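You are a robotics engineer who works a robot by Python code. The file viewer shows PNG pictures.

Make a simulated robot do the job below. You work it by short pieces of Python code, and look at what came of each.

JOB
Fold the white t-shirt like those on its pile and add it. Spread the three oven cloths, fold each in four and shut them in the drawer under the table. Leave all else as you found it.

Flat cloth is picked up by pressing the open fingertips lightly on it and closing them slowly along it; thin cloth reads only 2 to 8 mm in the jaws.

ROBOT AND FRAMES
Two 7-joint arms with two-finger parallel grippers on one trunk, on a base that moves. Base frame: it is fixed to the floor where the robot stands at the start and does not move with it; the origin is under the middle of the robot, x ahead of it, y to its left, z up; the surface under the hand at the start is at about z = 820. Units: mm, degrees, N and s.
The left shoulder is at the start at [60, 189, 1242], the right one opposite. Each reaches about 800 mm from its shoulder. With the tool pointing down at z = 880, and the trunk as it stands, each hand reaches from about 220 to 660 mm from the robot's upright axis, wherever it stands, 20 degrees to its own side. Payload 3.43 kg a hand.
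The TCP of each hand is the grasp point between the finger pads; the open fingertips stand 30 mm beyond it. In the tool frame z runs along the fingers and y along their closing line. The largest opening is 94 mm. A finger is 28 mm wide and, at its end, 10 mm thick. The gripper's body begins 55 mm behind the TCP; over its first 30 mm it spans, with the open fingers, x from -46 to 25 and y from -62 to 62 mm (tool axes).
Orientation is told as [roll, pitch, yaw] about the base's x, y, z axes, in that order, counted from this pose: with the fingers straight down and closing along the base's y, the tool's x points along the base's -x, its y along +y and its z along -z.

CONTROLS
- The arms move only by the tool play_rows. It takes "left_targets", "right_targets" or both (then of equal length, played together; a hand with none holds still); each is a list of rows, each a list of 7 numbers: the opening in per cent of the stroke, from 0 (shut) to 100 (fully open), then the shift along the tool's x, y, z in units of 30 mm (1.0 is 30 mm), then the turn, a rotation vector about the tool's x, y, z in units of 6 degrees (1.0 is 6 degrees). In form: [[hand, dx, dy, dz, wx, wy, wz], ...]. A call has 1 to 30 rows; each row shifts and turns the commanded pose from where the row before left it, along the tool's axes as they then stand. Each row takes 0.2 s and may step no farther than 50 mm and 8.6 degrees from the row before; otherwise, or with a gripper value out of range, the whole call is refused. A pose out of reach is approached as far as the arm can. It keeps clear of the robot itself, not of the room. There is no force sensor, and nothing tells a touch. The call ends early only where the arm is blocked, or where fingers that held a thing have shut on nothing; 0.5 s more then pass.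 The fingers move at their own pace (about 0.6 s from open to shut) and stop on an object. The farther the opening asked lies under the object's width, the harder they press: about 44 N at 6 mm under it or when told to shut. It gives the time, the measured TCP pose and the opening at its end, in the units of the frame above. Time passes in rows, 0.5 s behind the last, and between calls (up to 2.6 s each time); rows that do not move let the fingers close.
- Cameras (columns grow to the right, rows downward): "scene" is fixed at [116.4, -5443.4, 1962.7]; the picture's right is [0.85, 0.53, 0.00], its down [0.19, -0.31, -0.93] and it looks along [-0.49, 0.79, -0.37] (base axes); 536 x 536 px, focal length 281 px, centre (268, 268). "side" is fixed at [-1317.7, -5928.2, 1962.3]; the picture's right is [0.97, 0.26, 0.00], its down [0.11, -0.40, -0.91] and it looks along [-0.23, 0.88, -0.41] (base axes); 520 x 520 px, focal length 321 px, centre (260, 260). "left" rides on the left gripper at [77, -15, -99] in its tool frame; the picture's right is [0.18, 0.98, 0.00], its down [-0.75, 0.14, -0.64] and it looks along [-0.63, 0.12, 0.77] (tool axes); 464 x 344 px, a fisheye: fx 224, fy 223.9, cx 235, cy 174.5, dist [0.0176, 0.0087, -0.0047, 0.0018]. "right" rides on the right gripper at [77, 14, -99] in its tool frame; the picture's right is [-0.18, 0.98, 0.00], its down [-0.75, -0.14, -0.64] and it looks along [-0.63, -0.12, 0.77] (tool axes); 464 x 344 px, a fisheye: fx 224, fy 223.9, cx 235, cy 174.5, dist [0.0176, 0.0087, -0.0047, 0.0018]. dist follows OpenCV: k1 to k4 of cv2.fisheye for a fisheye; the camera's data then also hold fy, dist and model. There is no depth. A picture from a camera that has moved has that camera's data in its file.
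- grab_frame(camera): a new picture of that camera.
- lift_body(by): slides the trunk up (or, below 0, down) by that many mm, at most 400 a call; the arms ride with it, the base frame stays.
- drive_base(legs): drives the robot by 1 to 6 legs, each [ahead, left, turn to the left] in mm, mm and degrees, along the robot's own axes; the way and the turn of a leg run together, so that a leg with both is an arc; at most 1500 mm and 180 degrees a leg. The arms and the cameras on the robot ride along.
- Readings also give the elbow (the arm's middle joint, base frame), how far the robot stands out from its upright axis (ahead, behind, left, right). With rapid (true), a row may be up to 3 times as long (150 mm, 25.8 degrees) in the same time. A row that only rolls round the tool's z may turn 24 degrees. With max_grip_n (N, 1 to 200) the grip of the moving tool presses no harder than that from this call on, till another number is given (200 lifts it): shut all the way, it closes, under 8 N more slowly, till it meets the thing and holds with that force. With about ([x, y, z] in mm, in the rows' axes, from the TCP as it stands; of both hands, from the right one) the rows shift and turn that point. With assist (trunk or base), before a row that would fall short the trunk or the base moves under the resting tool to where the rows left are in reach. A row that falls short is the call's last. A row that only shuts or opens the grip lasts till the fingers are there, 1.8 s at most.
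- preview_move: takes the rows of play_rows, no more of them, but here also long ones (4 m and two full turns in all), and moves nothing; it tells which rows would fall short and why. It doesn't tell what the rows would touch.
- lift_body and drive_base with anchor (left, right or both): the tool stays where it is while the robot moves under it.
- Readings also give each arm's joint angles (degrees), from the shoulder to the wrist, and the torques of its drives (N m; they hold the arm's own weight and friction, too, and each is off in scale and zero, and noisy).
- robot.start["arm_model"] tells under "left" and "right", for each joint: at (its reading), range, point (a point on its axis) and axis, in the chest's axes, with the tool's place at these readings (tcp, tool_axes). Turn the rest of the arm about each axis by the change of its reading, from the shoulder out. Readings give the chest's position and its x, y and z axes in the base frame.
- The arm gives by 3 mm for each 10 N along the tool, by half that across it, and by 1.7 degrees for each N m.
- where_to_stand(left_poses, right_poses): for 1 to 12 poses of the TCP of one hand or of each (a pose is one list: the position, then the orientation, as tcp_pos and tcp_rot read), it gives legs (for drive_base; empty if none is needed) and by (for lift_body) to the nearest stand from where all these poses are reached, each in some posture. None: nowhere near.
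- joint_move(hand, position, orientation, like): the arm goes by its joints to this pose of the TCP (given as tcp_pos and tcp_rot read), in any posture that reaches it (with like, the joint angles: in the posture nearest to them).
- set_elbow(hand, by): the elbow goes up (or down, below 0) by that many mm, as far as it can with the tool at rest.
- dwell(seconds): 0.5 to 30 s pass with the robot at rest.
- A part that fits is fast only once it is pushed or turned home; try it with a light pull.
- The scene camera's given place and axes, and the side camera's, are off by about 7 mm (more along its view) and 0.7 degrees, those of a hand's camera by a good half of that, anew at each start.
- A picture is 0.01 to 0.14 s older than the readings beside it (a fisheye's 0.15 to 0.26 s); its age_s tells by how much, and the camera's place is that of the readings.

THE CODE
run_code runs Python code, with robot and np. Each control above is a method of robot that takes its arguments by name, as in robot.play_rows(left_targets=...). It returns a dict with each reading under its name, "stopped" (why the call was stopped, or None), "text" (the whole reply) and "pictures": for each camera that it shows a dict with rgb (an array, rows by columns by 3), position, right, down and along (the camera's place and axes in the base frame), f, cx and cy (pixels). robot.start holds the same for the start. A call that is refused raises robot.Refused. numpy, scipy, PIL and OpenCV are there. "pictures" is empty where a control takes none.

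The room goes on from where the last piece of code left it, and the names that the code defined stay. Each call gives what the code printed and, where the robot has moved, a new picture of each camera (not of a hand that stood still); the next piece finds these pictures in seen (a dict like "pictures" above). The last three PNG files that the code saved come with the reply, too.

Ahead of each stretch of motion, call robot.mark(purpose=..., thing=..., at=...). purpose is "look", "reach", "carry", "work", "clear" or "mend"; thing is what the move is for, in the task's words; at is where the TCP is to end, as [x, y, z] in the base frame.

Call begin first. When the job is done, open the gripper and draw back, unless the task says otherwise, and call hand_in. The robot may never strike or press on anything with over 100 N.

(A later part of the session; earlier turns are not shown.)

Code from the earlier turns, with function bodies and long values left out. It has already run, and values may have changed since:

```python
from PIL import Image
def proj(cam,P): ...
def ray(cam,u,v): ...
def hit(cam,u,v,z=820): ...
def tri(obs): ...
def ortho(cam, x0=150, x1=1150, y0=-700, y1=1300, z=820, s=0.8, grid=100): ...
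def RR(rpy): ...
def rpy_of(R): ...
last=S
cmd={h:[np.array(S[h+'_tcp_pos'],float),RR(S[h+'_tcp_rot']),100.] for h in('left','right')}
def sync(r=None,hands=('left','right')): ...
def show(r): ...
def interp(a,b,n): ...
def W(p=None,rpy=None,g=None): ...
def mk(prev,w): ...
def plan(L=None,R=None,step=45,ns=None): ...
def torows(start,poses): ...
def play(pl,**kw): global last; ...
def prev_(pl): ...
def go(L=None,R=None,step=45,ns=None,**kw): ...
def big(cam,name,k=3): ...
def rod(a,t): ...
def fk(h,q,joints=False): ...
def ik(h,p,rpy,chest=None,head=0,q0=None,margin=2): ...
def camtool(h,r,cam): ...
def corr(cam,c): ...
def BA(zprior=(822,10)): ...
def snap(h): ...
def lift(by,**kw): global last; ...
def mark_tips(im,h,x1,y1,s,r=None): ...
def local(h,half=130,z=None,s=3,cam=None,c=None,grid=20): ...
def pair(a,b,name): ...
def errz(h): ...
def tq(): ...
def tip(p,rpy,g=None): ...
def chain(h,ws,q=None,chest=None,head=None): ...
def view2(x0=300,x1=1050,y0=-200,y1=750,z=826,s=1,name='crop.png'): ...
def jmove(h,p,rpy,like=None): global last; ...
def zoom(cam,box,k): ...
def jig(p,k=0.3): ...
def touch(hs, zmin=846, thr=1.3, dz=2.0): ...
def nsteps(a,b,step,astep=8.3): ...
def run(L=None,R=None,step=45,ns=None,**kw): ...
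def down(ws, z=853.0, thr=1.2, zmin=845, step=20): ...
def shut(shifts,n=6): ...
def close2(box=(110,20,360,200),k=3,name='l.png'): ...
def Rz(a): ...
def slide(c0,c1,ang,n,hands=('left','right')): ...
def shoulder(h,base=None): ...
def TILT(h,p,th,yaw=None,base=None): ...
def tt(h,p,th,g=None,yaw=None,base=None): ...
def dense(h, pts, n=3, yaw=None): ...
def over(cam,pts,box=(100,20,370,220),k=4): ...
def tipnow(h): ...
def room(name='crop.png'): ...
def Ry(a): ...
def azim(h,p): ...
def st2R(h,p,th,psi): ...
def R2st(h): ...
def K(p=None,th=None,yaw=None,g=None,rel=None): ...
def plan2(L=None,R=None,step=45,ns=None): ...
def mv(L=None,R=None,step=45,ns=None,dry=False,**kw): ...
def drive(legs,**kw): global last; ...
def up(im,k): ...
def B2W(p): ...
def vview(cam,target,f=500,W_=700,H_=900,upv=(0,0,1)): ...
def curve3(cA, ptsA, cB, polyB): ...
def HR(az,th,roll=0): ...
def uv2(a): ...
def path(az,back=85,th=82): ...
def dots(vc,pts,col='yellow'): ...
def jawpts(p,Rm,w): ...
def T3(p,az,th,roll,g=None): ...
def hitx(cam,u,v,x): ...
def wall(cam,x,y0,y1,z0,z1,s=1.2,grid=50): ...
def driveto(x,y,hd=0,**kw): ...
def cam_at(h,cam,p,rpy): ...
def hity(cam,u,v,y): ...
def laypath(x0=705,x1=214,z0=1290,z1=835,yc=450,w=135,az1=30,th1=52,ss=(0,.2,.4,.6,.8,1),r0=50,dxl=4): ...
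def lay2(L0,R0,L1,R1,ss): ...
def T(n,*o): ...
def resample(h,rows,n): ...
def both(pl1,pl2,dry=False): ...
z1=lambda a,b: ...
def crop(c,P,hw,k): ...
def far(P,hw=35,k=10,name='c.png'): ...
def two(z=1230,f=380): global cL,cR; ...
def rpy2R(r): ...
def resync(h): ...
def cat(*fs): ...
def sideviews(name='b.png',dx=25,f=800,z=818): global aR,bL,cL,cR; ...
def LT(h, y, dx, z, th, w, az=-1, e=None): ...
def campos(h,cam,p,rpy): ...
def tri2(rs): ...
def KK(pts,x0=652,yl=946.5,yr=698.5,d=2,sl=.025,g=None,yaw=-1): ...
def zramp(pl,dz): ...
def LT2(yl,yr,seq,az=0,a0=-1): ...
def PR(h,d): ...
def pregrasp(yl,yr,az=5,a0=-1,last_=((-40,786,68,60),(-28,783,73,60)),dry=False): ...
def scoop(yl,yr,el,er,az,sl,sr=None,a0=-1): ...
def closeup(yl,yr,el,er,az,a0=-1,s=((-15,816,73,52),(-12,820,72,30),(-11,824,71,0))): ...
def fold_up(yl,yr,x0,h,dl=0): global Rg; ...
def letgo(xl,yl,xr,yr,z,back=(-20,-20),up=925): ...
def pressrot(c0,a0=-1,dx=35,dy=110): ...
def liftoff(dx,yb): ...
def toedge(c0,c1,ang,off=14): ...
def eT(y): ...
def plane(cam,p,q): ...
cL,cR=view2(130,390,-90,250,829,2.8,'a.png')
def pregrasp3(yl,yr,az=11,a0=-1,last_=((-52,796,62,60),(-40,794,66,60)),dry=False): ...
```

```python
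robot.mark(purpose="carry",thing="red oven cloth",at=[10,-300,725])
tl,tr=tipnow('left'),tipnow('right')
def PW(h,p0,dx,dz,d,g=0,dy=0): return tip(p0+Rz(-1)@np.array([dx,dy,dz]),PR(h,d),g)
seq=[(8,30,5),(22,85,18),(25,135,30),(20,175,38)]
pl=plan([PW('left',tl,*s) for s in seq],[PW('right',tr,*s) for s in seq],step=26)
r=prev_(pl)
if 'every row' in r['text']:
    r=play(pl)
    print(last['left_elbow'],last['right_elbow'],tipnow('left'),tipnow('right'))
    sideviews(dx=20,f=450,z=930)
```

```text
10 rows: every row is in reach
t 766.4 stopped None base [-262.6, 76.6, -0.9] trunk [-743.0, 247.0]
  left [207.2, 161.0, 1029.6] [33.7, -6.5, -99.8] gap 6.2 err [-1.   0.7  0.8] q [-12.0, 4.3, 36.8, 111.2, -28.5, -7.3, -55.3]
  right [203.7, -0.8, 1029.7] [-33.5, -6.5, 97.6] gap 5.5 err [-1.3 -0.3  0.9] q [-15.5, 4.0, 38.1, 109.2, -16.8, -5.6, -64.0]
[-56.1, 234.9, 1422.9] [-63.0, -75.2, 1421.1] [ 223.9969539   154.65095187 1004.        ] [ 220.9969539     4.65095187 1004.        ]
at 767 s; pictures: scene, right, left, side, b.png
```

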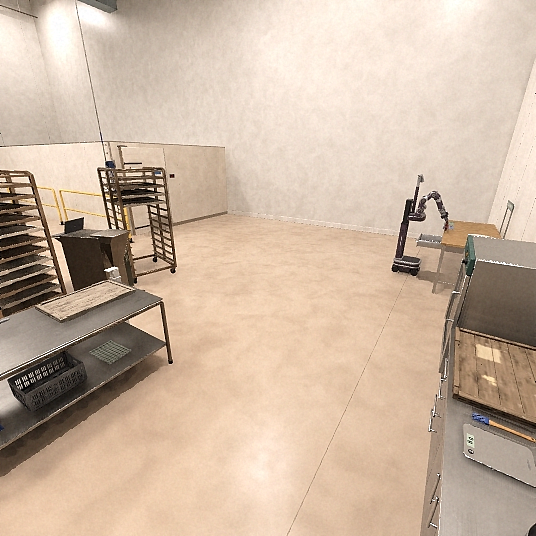

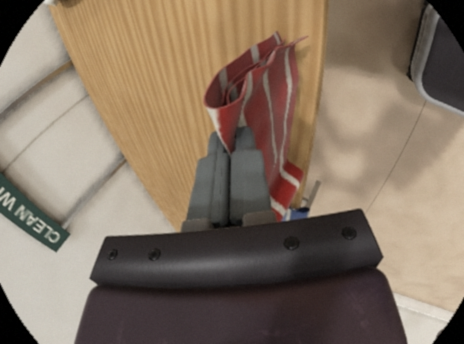

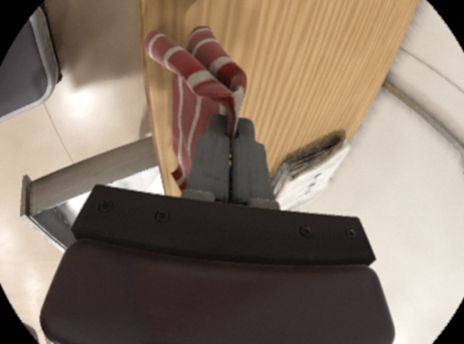

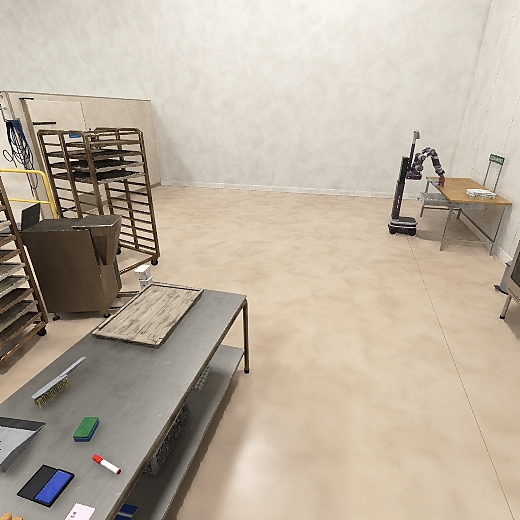

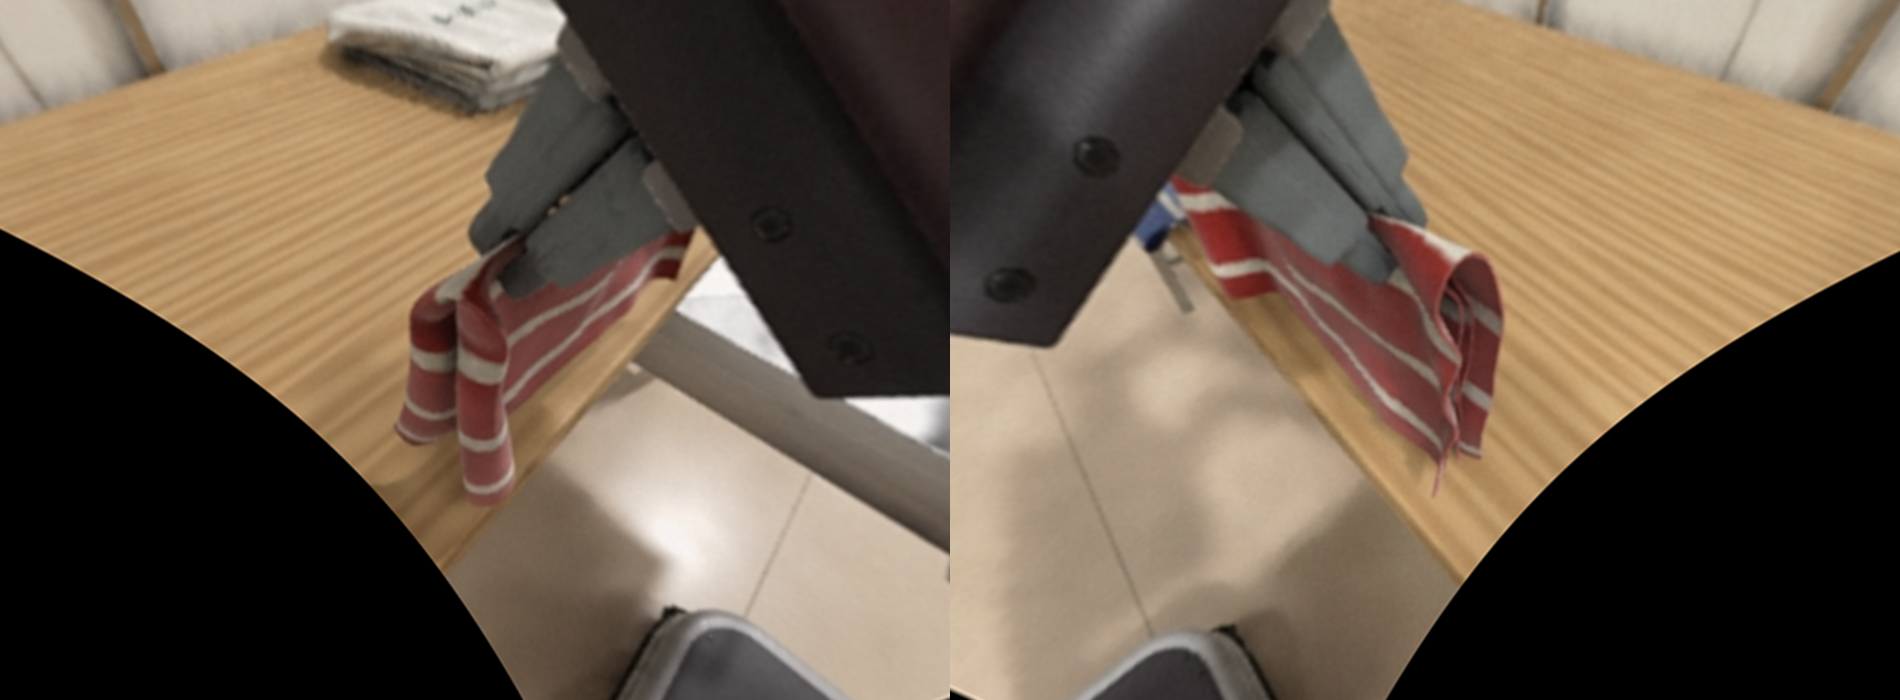

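```python
print('left end',hity(bL,490,503,195),hity(bL,410,445,195),'right end',hity(aR,1436-950,497,-40),hity(aR,1478-950,457,-40))
r=driveto(-345,-303,-1)
print(tipnow('left'),tipnow('right'),last['left_tcp_pos'],last['right_tcp_pos'])
sideviews(dx=0,f=400,z=880)
```

```text
left end [199.89991301 195.         891.12303322] [255.21083831 195.         876.85881483] right end [206.88709633 -40.         893.27394882] [234.22569899 -40.         895.73103144]
t 773.1 stopped None base [-343.7, -304.4, -1.3] trunk [-740.0, 250.0]
  left [121.9, -226.0, 1028.9] [33.7, -6.6, -100.2] gap 6.2 err [0. 0. 0.] q [-12.0, 4.4, 36.8, 111.2, -28.5, -7.5, -55.3]
  right [117.7, -387.1, 1029.5] [-33.6, -6.4, 97.4] gap 5.5 err [0. 0. 0.] q [-15.5, 4.0, 38.2, 109.1, -16.7, -5.8, -64.1]
[ 137.77426523 -231.77096989 1004.10678299] [ 133.80473302 -382.19962161 1004.66808775] [121.9, -226.0, 1028.9] [117.7, -387.1, 1029.5]
at 774 s; pictures: scene, right, left, side, b.png
```

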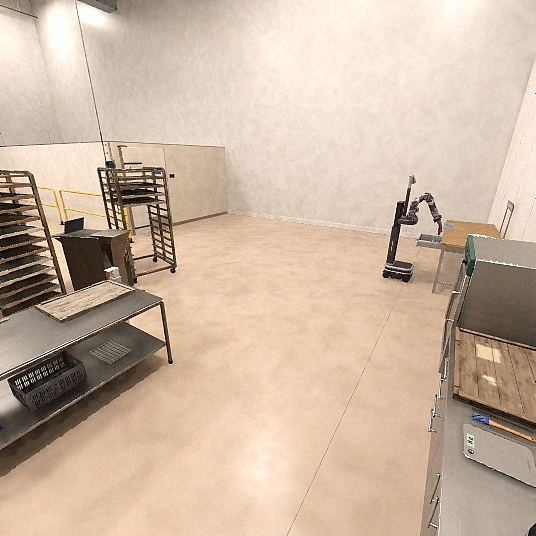

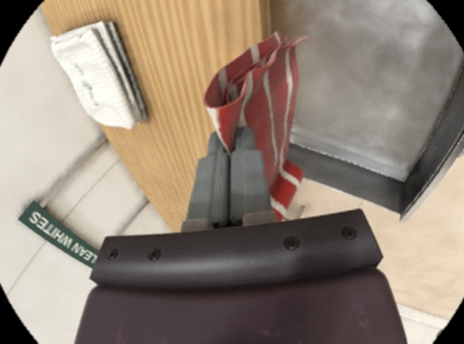

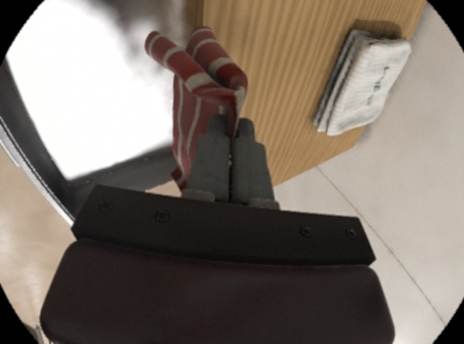

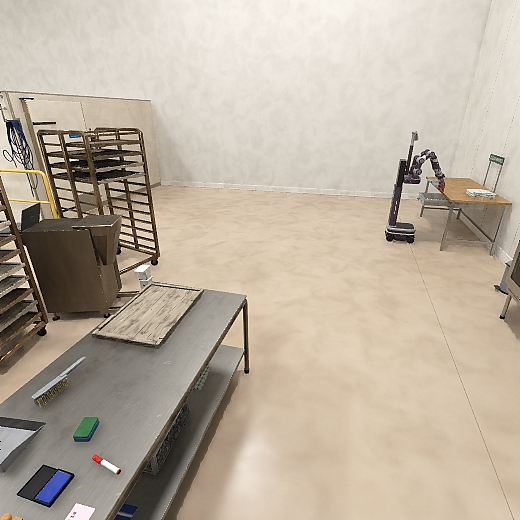

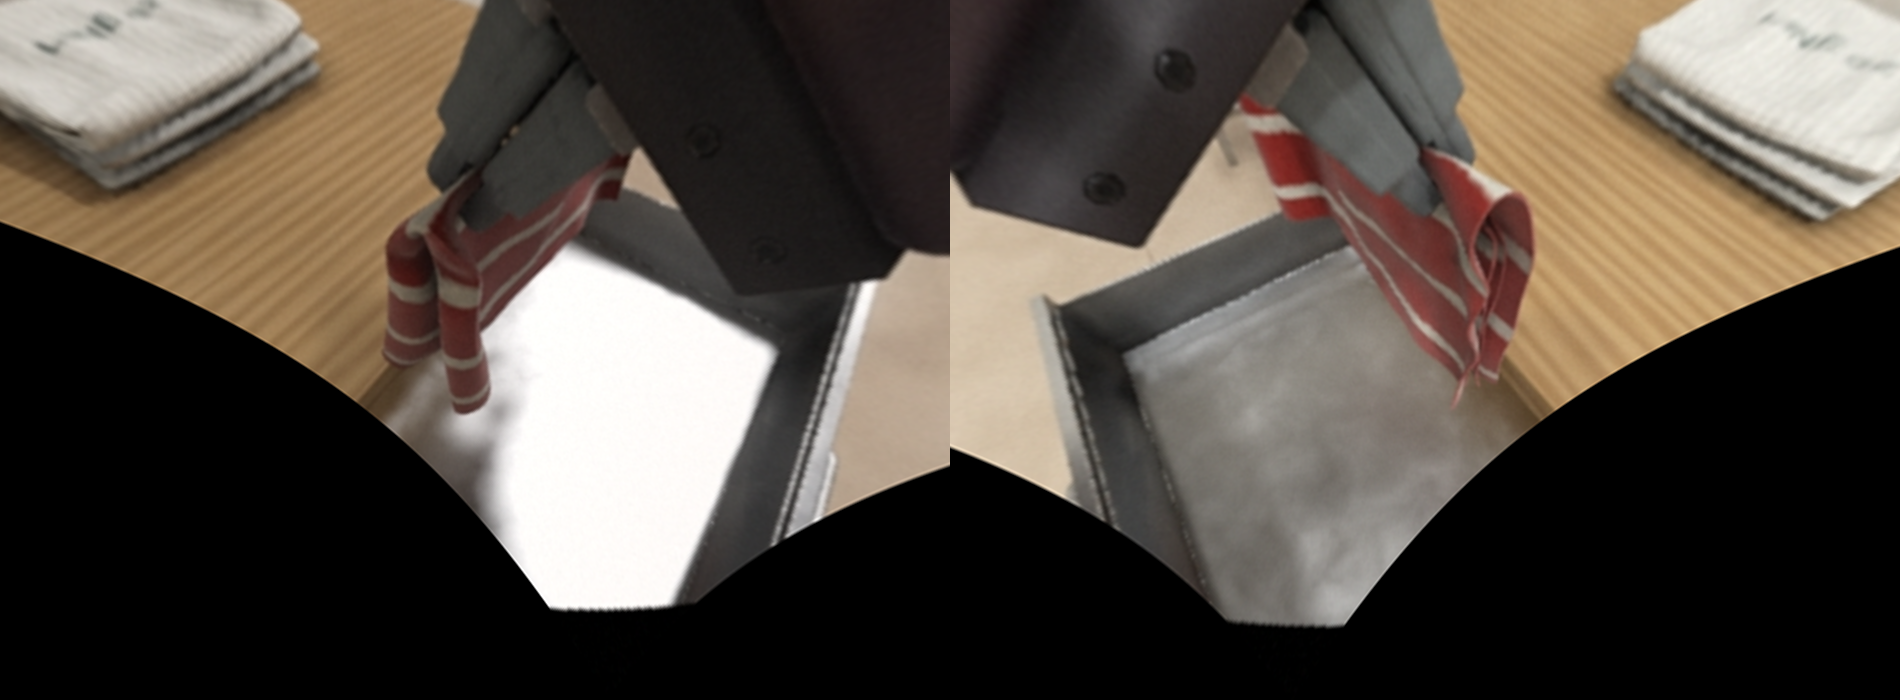

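```python
T('low roll',(bL,470,410),(aR,1302-950,216))
T('right end',(aR,1455-950,405),(bL,618,197))
print('floor corners',hit(bL,778,352,690),hit(aR,1127-950,355,690))
print('top corner',hit(aR,1058-950,305,785),hit(bL,850,285,785))
print('table edge',hit(bL,362,400,821),hit(aR,1540-950,415,821))
view2(-200,300,-600,-50,785,1.6,'a.png')
```

```text
low roll [ 128. -205.  857.] [4.5 4.5]
right end [ 126. -419.  871.] [3.6 3.6]
floor corners [ -98.39858399 -508.94756341  690.        ] [-86.61496146 -98.57844272 690.        ]
top corner [-89.9073707  -95.12770607 785.        ] [ -98.01974716 -536.93038024  785.        ]
table edge [ 201.48460944 -177.04284115  821.        ] [ 189.64271641 -445.79835731  821.        ]
at 774 s; pictures: a.png
```

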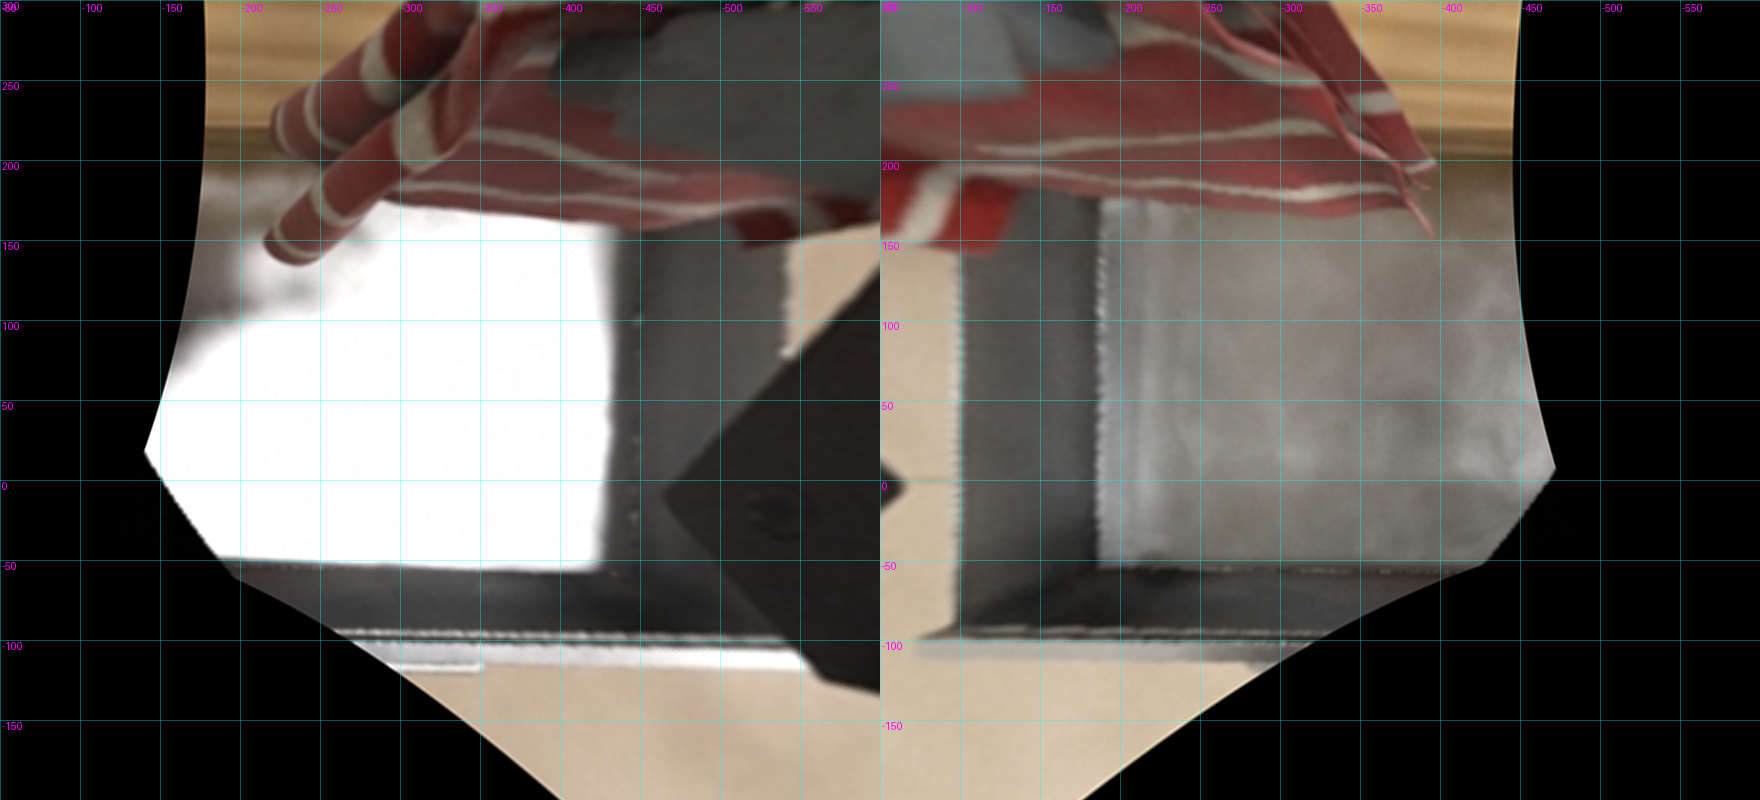

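```python
h='right';c=cR
P0=np.array(last['right_tcp_pos']);R0=cmd['right'][1]
Image.fromarray(c['rgb']).resize((1392,1032),Image.LANCZOS).save('a.png')
for nm,(u,v) in dict(bl_front_l=(105,237),bl_front_r=(362,209),bl_back_l=(91,279),bl_back_r=(381,260),pur_l=(88,292),pur_r=(385,272),pur_l2=(74,343),pur_r2=(406,343)).items():
    d=R0.T@ray(c,u,v);o=R0.T@(c['position']-P0)
    print(nm,[ (o+d*(X-o[0])/d[0]).round(0) for X in (18,25,32)])
```

```text
bl_front_l [array([ 18., -53., -51.]), array([ 25., -45., -56.]), array([ 32., -37., -61.])]
bl_front_r [array([ 18.,  50., -51.]), array([ 25.,  46., -56.]), array([ 32.,  42., -61.])]
bl_back_l [array([ 18., -51., -71.]), array([ 25., -44., -74.]), array([ 32., -36., -77.])]
bl_back_r [array([ 18.,  49., -72.]), array([ 25.,  45., -74.]), array([ 32.,  41., -77.])]
pur_l [array([ 18., -51., -76.]), array([ 25., -43., -79.]), array([ 32., -36., -81.])]
pur_r [array([ 18.,  48., -76.]), array([ 25.,  45., -78.]), array([ 32.,  41., -81.])]
pur_l2 [array([ 18., -50., -97.]), array([ 25., -43., -97.]), array([ 32., -35., -97.])]
pur_r2 [array([ 18.,  48., -98.]), array([ 25.,  44., -97.]), array([ 32.,  41., -97.])]
at 774 s; pictures: a.png
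```

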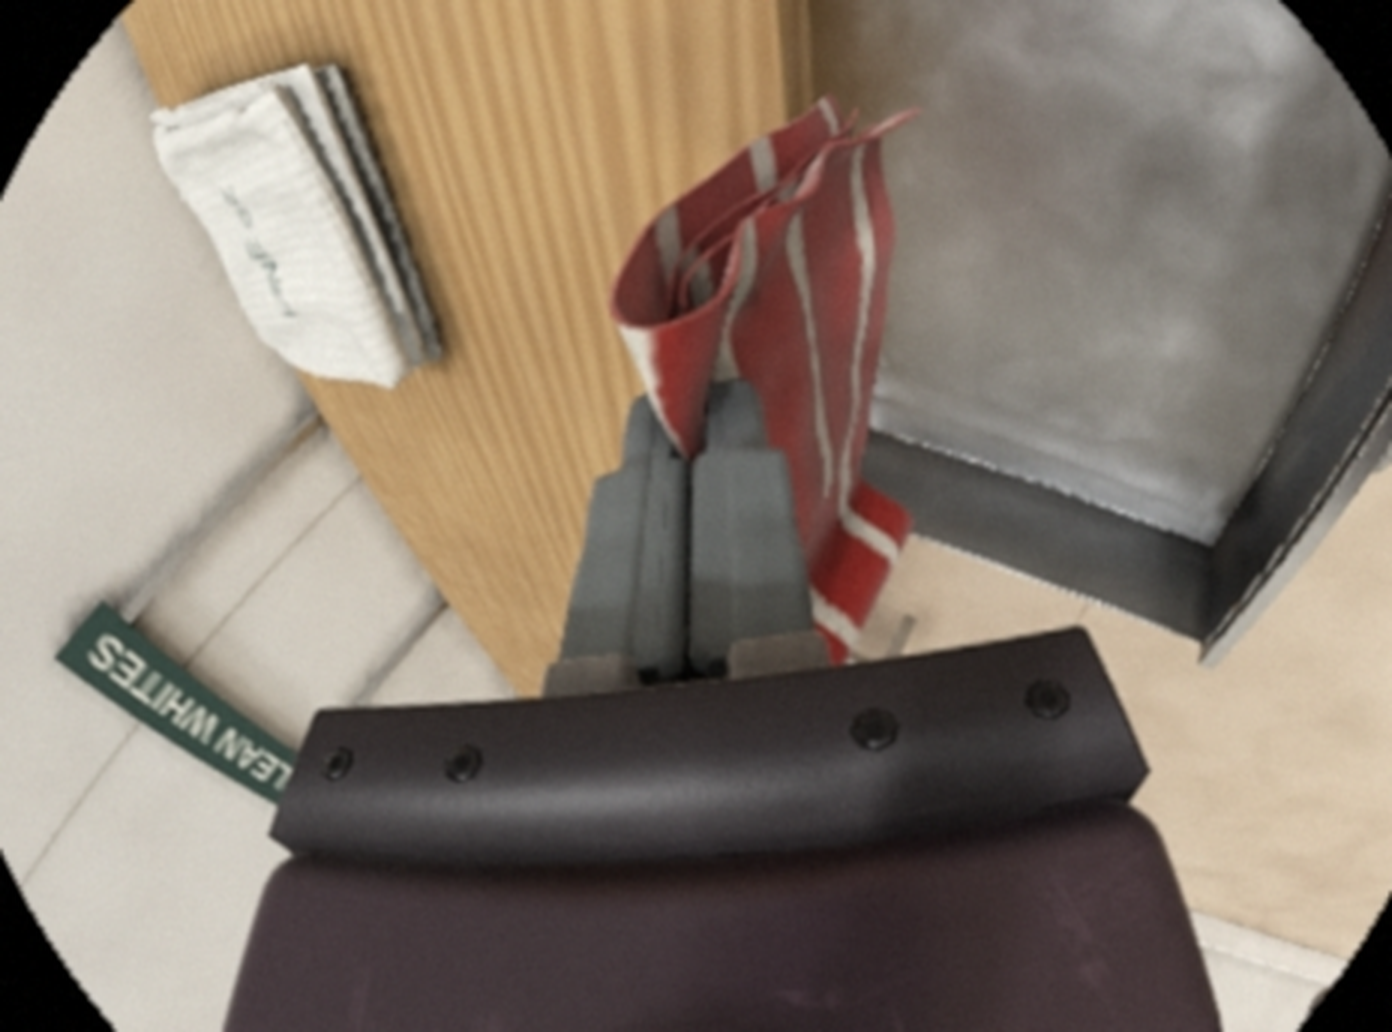

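```python
Rg={k:cmd[k][1].copy() for k in cmd}
tl,tr=tipnow('left'),tipnow('right');mid=(tl+tr)/2
def DW(h,x,z,d,g=0,yc=None):
    # tips' midpoint to x,z ; pitch change d
    p0=(tl if h=='left' else tr)-mid
    return tip(np.array([x,(mid[1] if yc is None else yc)-0.017*(x-mid[0]),z])+p0*np.array([1,1,0]),PR(h,d),g)
seq=[(142,900,-2),(168,858,-5),(174,840,-5),(152,823,-4),(124,803,-2)]
pl=plan([DW('left',*s) for s in seq],[DW('right',*s) for s in seq],step=[35,25,16,14,16])
r=prev_(pl)
if 'every row' in r['text']:
    r=play(pl)
    print(last['left_elbow'],last['right_elbow'],tipnow('left'),tipnow('right'))
    sideviews(dx=20,f=480,z=740)
```

```text
13 rows: every row is in reach
t 777.4 stopped None base [-343.7, -304.4, -1.3] trunk [-740.0, 250.0]
  left [108.3, -226.9, 827.4] [35.8, -6.1, -100.2] gap 6.2 err [-1.  -1.1  0.2] q [-13.1, 28.4, 65.5, 83.1, -4.3, -33.5, -79.4]
  right [103.9, -387.8, 827.5] [-35.8, -6.3, 97.7] gap 5.5 err [-1.2 -0.9  0.2] q [-16.5, 31.7, 60.3, 86.1, -1.4, -34.5, -79.2]
[-55.1, -176.0, 1262.0] [-56.0, -433.0, 1263.1] [ 125.9847661  -231.57054841  803.        ] [ 122.0152339  -381.99920012  803.        ]
at 778 s; pictures: scene, right, left, side, b.png
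```

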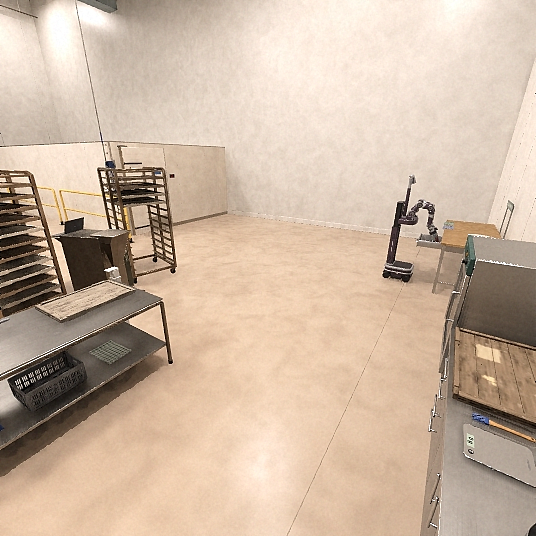

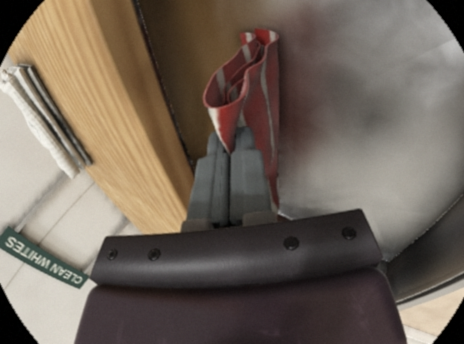

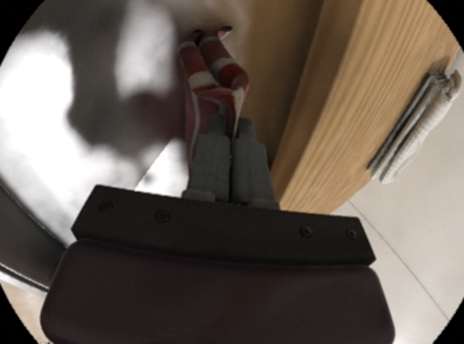

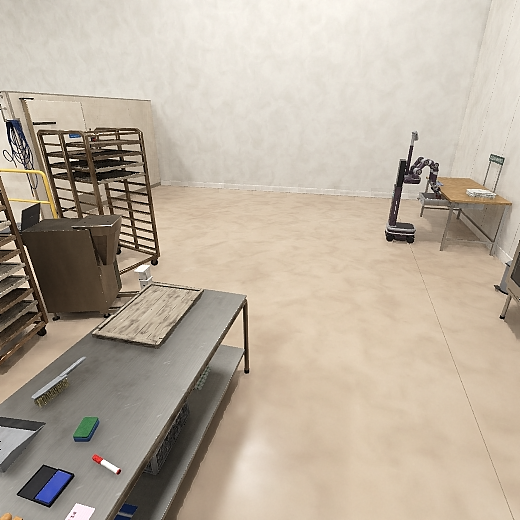

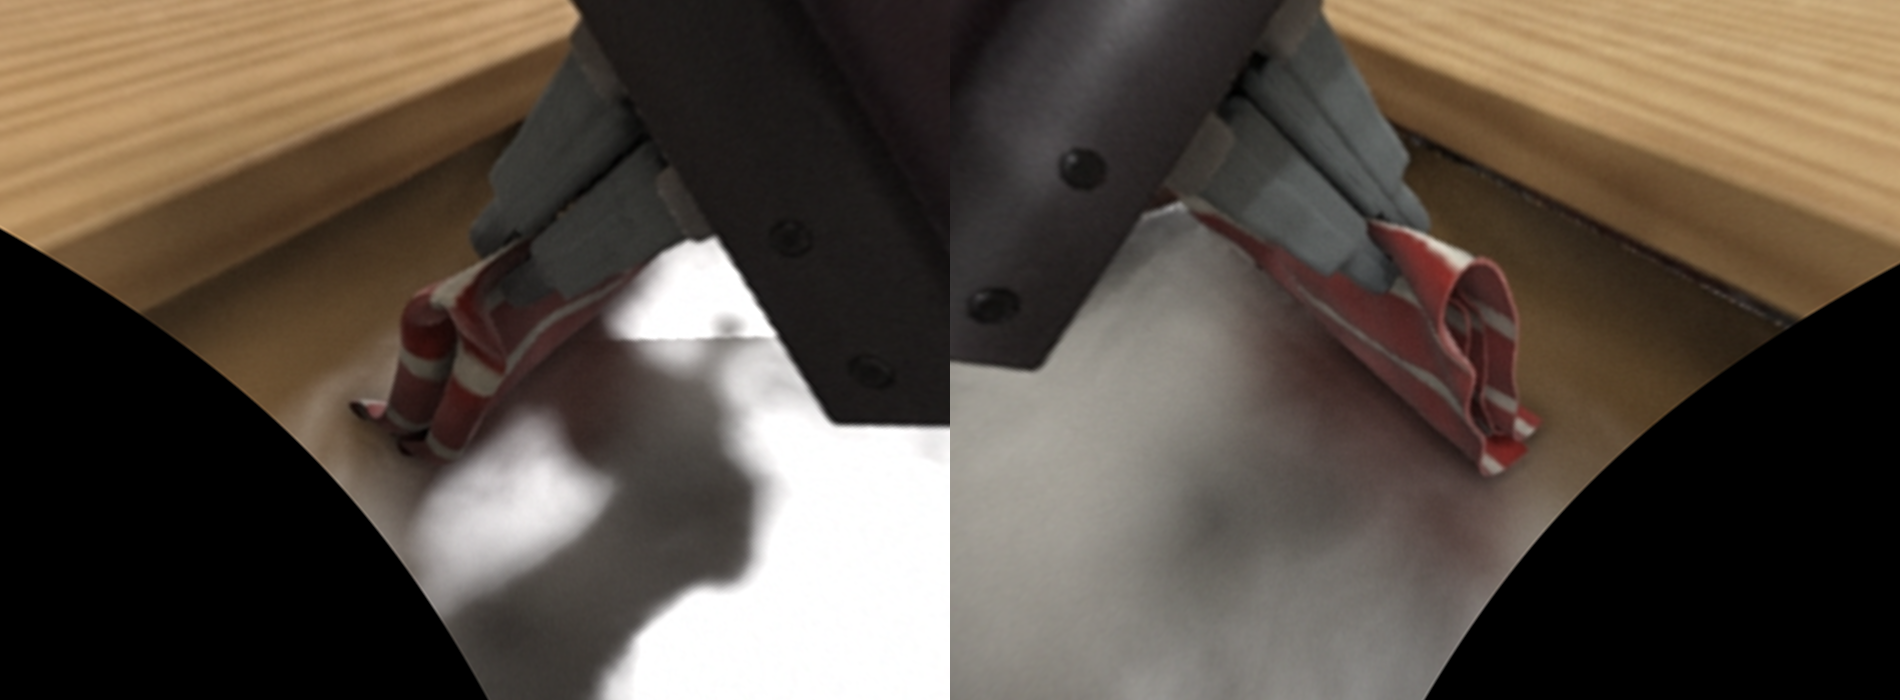

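```python
for z in (692,700):
    print(z,hit(bL,400,450,z),hit(bL,352,408,z),hit(aR,1527-950,452,z),hit(aR,1540-950,422,z),hit(aR,1490-950,474,z))
print(hity(bL,400,450,-190),hity(bL,352,408,-190),hity(aR,1527-950,452,-425),hity(aR,1540-950,422,-425))
im=Image.new('RGB',(1800,900))
im.paste(Image.fromarray(bL['rgb']).crop((300,200,600,500)).resize((900,900),Image.LANCZOS).point(lambda v:255*(v/255)**0.6),(0,0))
im.paste(Image.fromarray(aR['rgb']).crop((350,200,650,500)).resize((900,900),Image.LANCZOS).point(lambda v:255*(v/255)**0.6),(900,0));im.save('a.png')
```

```text
692 [ 158.08857828 -192.24077767  692.        ] [ 193.66837855 -191.89719209  692.        ] [ 162.77596293 -429.20586907  692.        ] [ 180.68737851 -423.03344882  692.        ] [ 141.73034638 -424.89439195  692.        ]
700 [ 154.09750513 -189.91851605  700.        ] [ 188.27293029 -189.58849218  700.        ] [ 158.0496133  -431.38799899  700.        ] [ 175.22838261 -425.46805464  700.        ] [ 137.86484399 -427.25287799  700.        ]
[ 154.23754466 -190.          699.7192945 ] [ 189.23462702 -190.          698.57406216] [ 171.88559819 -425.          676.58068323] [ 176.27787831 -425.          698.46199453]
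at 778 s; pictures: a.png
```

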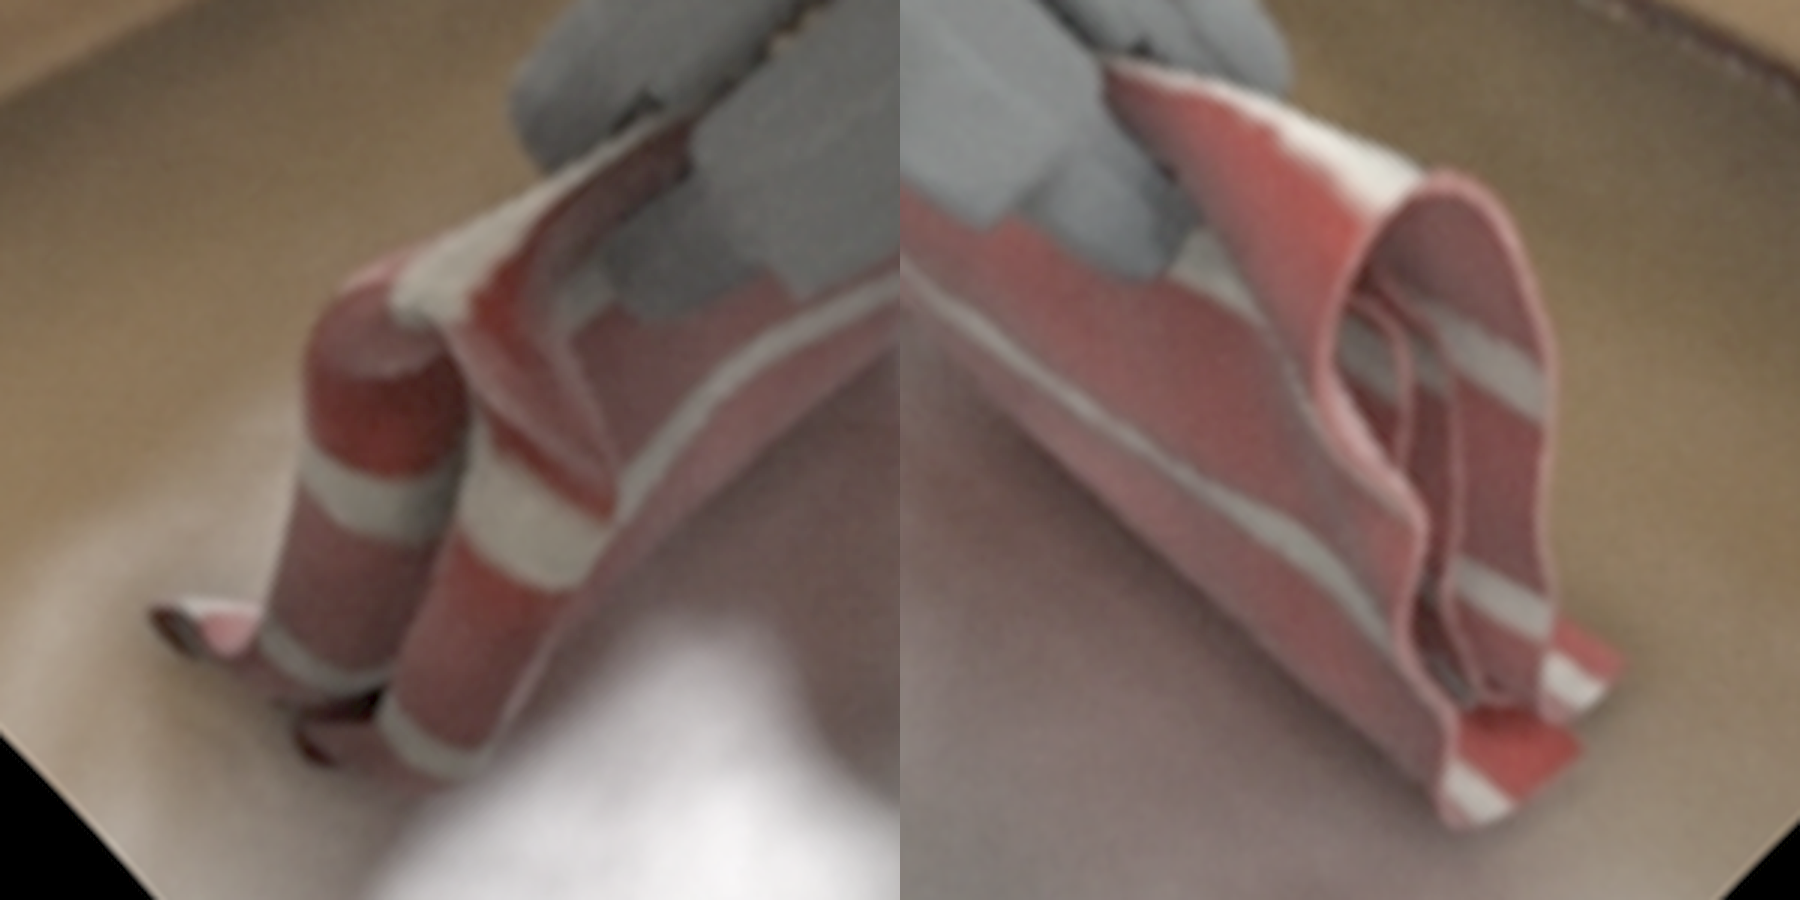

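```python
seq=[(91,777,0),(61,747,3),(38,721,6),(21,704,9)]
pl=plan([DW('left',*s) for s in seq],[DW('right',*s) for s in seq],step=16)
r=prev_(pl)
if 'every row' in r['text']:
    r=play(pl)
    print(last['left_elbow'],last['right_elbow'],tipnow('left'),tipnow('right'))
    sideviews(dx=50,f=480,z=700)
```

```text
11 rows: every row is in reach
t 780.6 stopped None base [-343.7, -304.4, -1.3] trunk [-740.0, 250.0]
  left [10.7, -224.5, 730.8] [24.6, -8.0, -99.1] gap 6.2 err [-0.5 -0.4 -0.2] q [-16.4, 43.0, 70.9, 77.7, -5.7, -37.5, -74.1]
  right [5.8, -385.5, 731.1] [-24.7, -7.8, 96.2] gap 5.3 err [-1.2 -0.3  0.1] q [-21.3, 45.9, 65.8, 80.8, -1.9, -38.4, -72.9]
[-51.0, -191.9, 1188.1] [-54.9, -411.0, 1188.0] [  22.9847661  -229.81954841  704.        ] [  19.0152339  -380.24820012  704.        ]
at 781 s; pictures: scene, right, left, side, b.png
```

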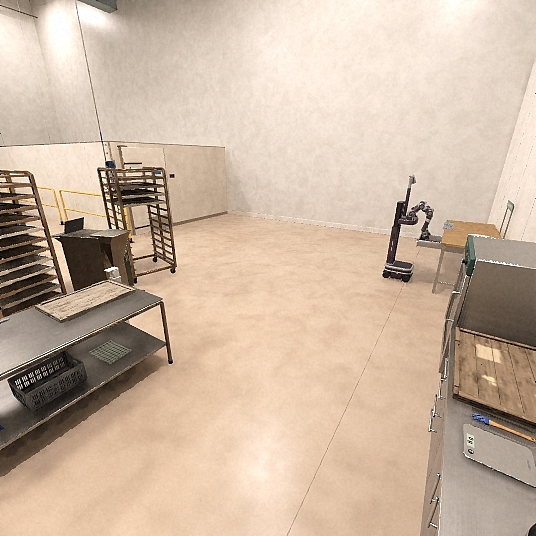

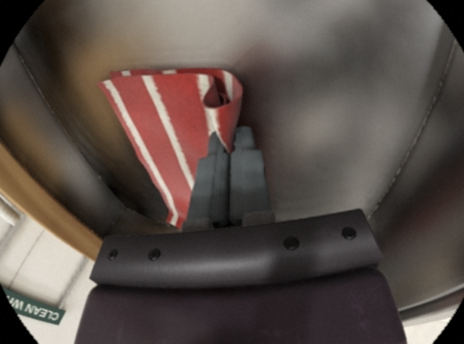

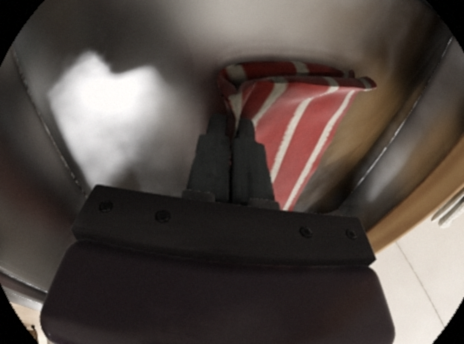

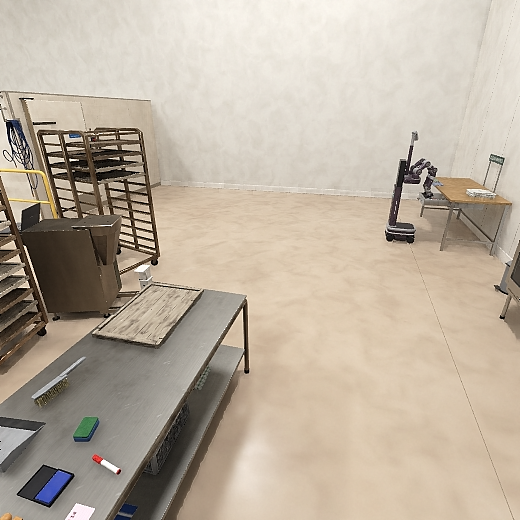

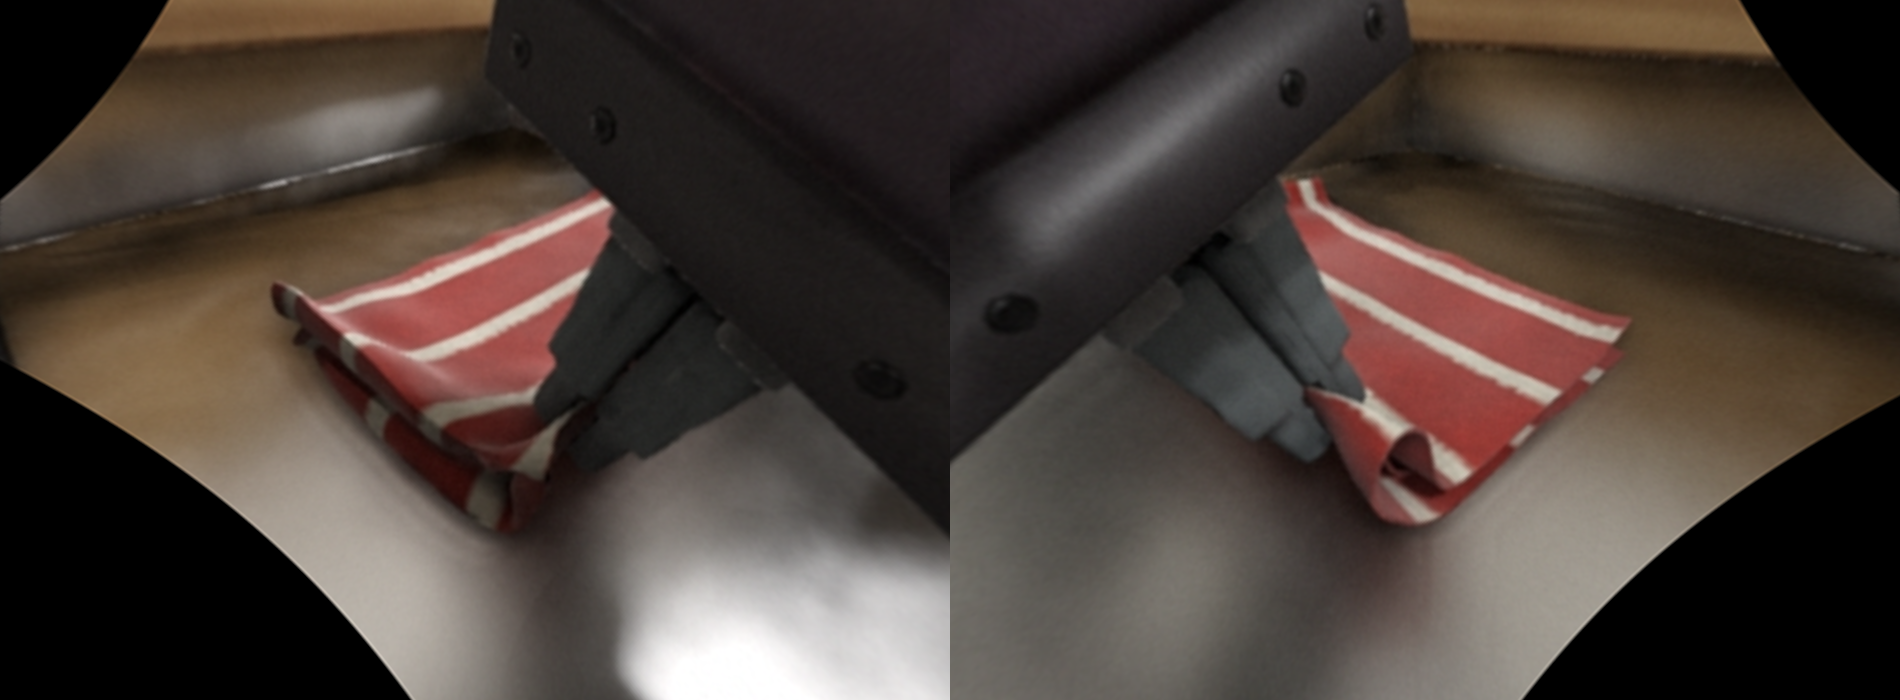

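```python
robot.mark(purpose="clear",thing="red oven cloth",at=[0,-305,830])
seq=[(20,707,9,32),(12,728,9,36),(0,765,11,45),(10,815,14,60)]
pl=plan([DW('left',*s) for s in seq],[DW('right',*s) for s in seq],ns=[2,2,2,2])
r=prev_(pl)
if 'every row' in r['text']:
    r=play(pl)
    print(last['left_elbow'],last['right_elbow'],tipnow('left'),tipnow('right'))
    sideviews(dx=70,f=520,z=700)
    view2(-120,260,-560,-80,700,1.9,'a.png')
```

```text
8 rows: every row is in reach
t 784.4 stopped None base [-343.7, -304.4, -1.3] trunk [-740.0, 250.0]
  left [2.6, -224.8, 842.6] [19.8, -8.5, -98.3] gap 56.2 err [ 0.  -0.8 -0.3] q [-16.1, 17.5, 64.9, 101.6, -11.0, -25.4, -68.4]
  right [-2.5, -385.4, 843.5] [-19.7, -8.2, 95.5] gap 56.3 err [-0.9 -0.3  0.5] q [-20.7, 20.6, 60.3, 103.6, -6.5, -25.8, -68.4]
[-78.9, -182.0, 1306.0] [-82.9, -424.0, 1307.9] [  11.9847661  -229.63254841  815.        ] [   8.0152339  -380.06120012  815.        ]
at 784 s; pictures: scene, right, left, side, b.png, a.png
```

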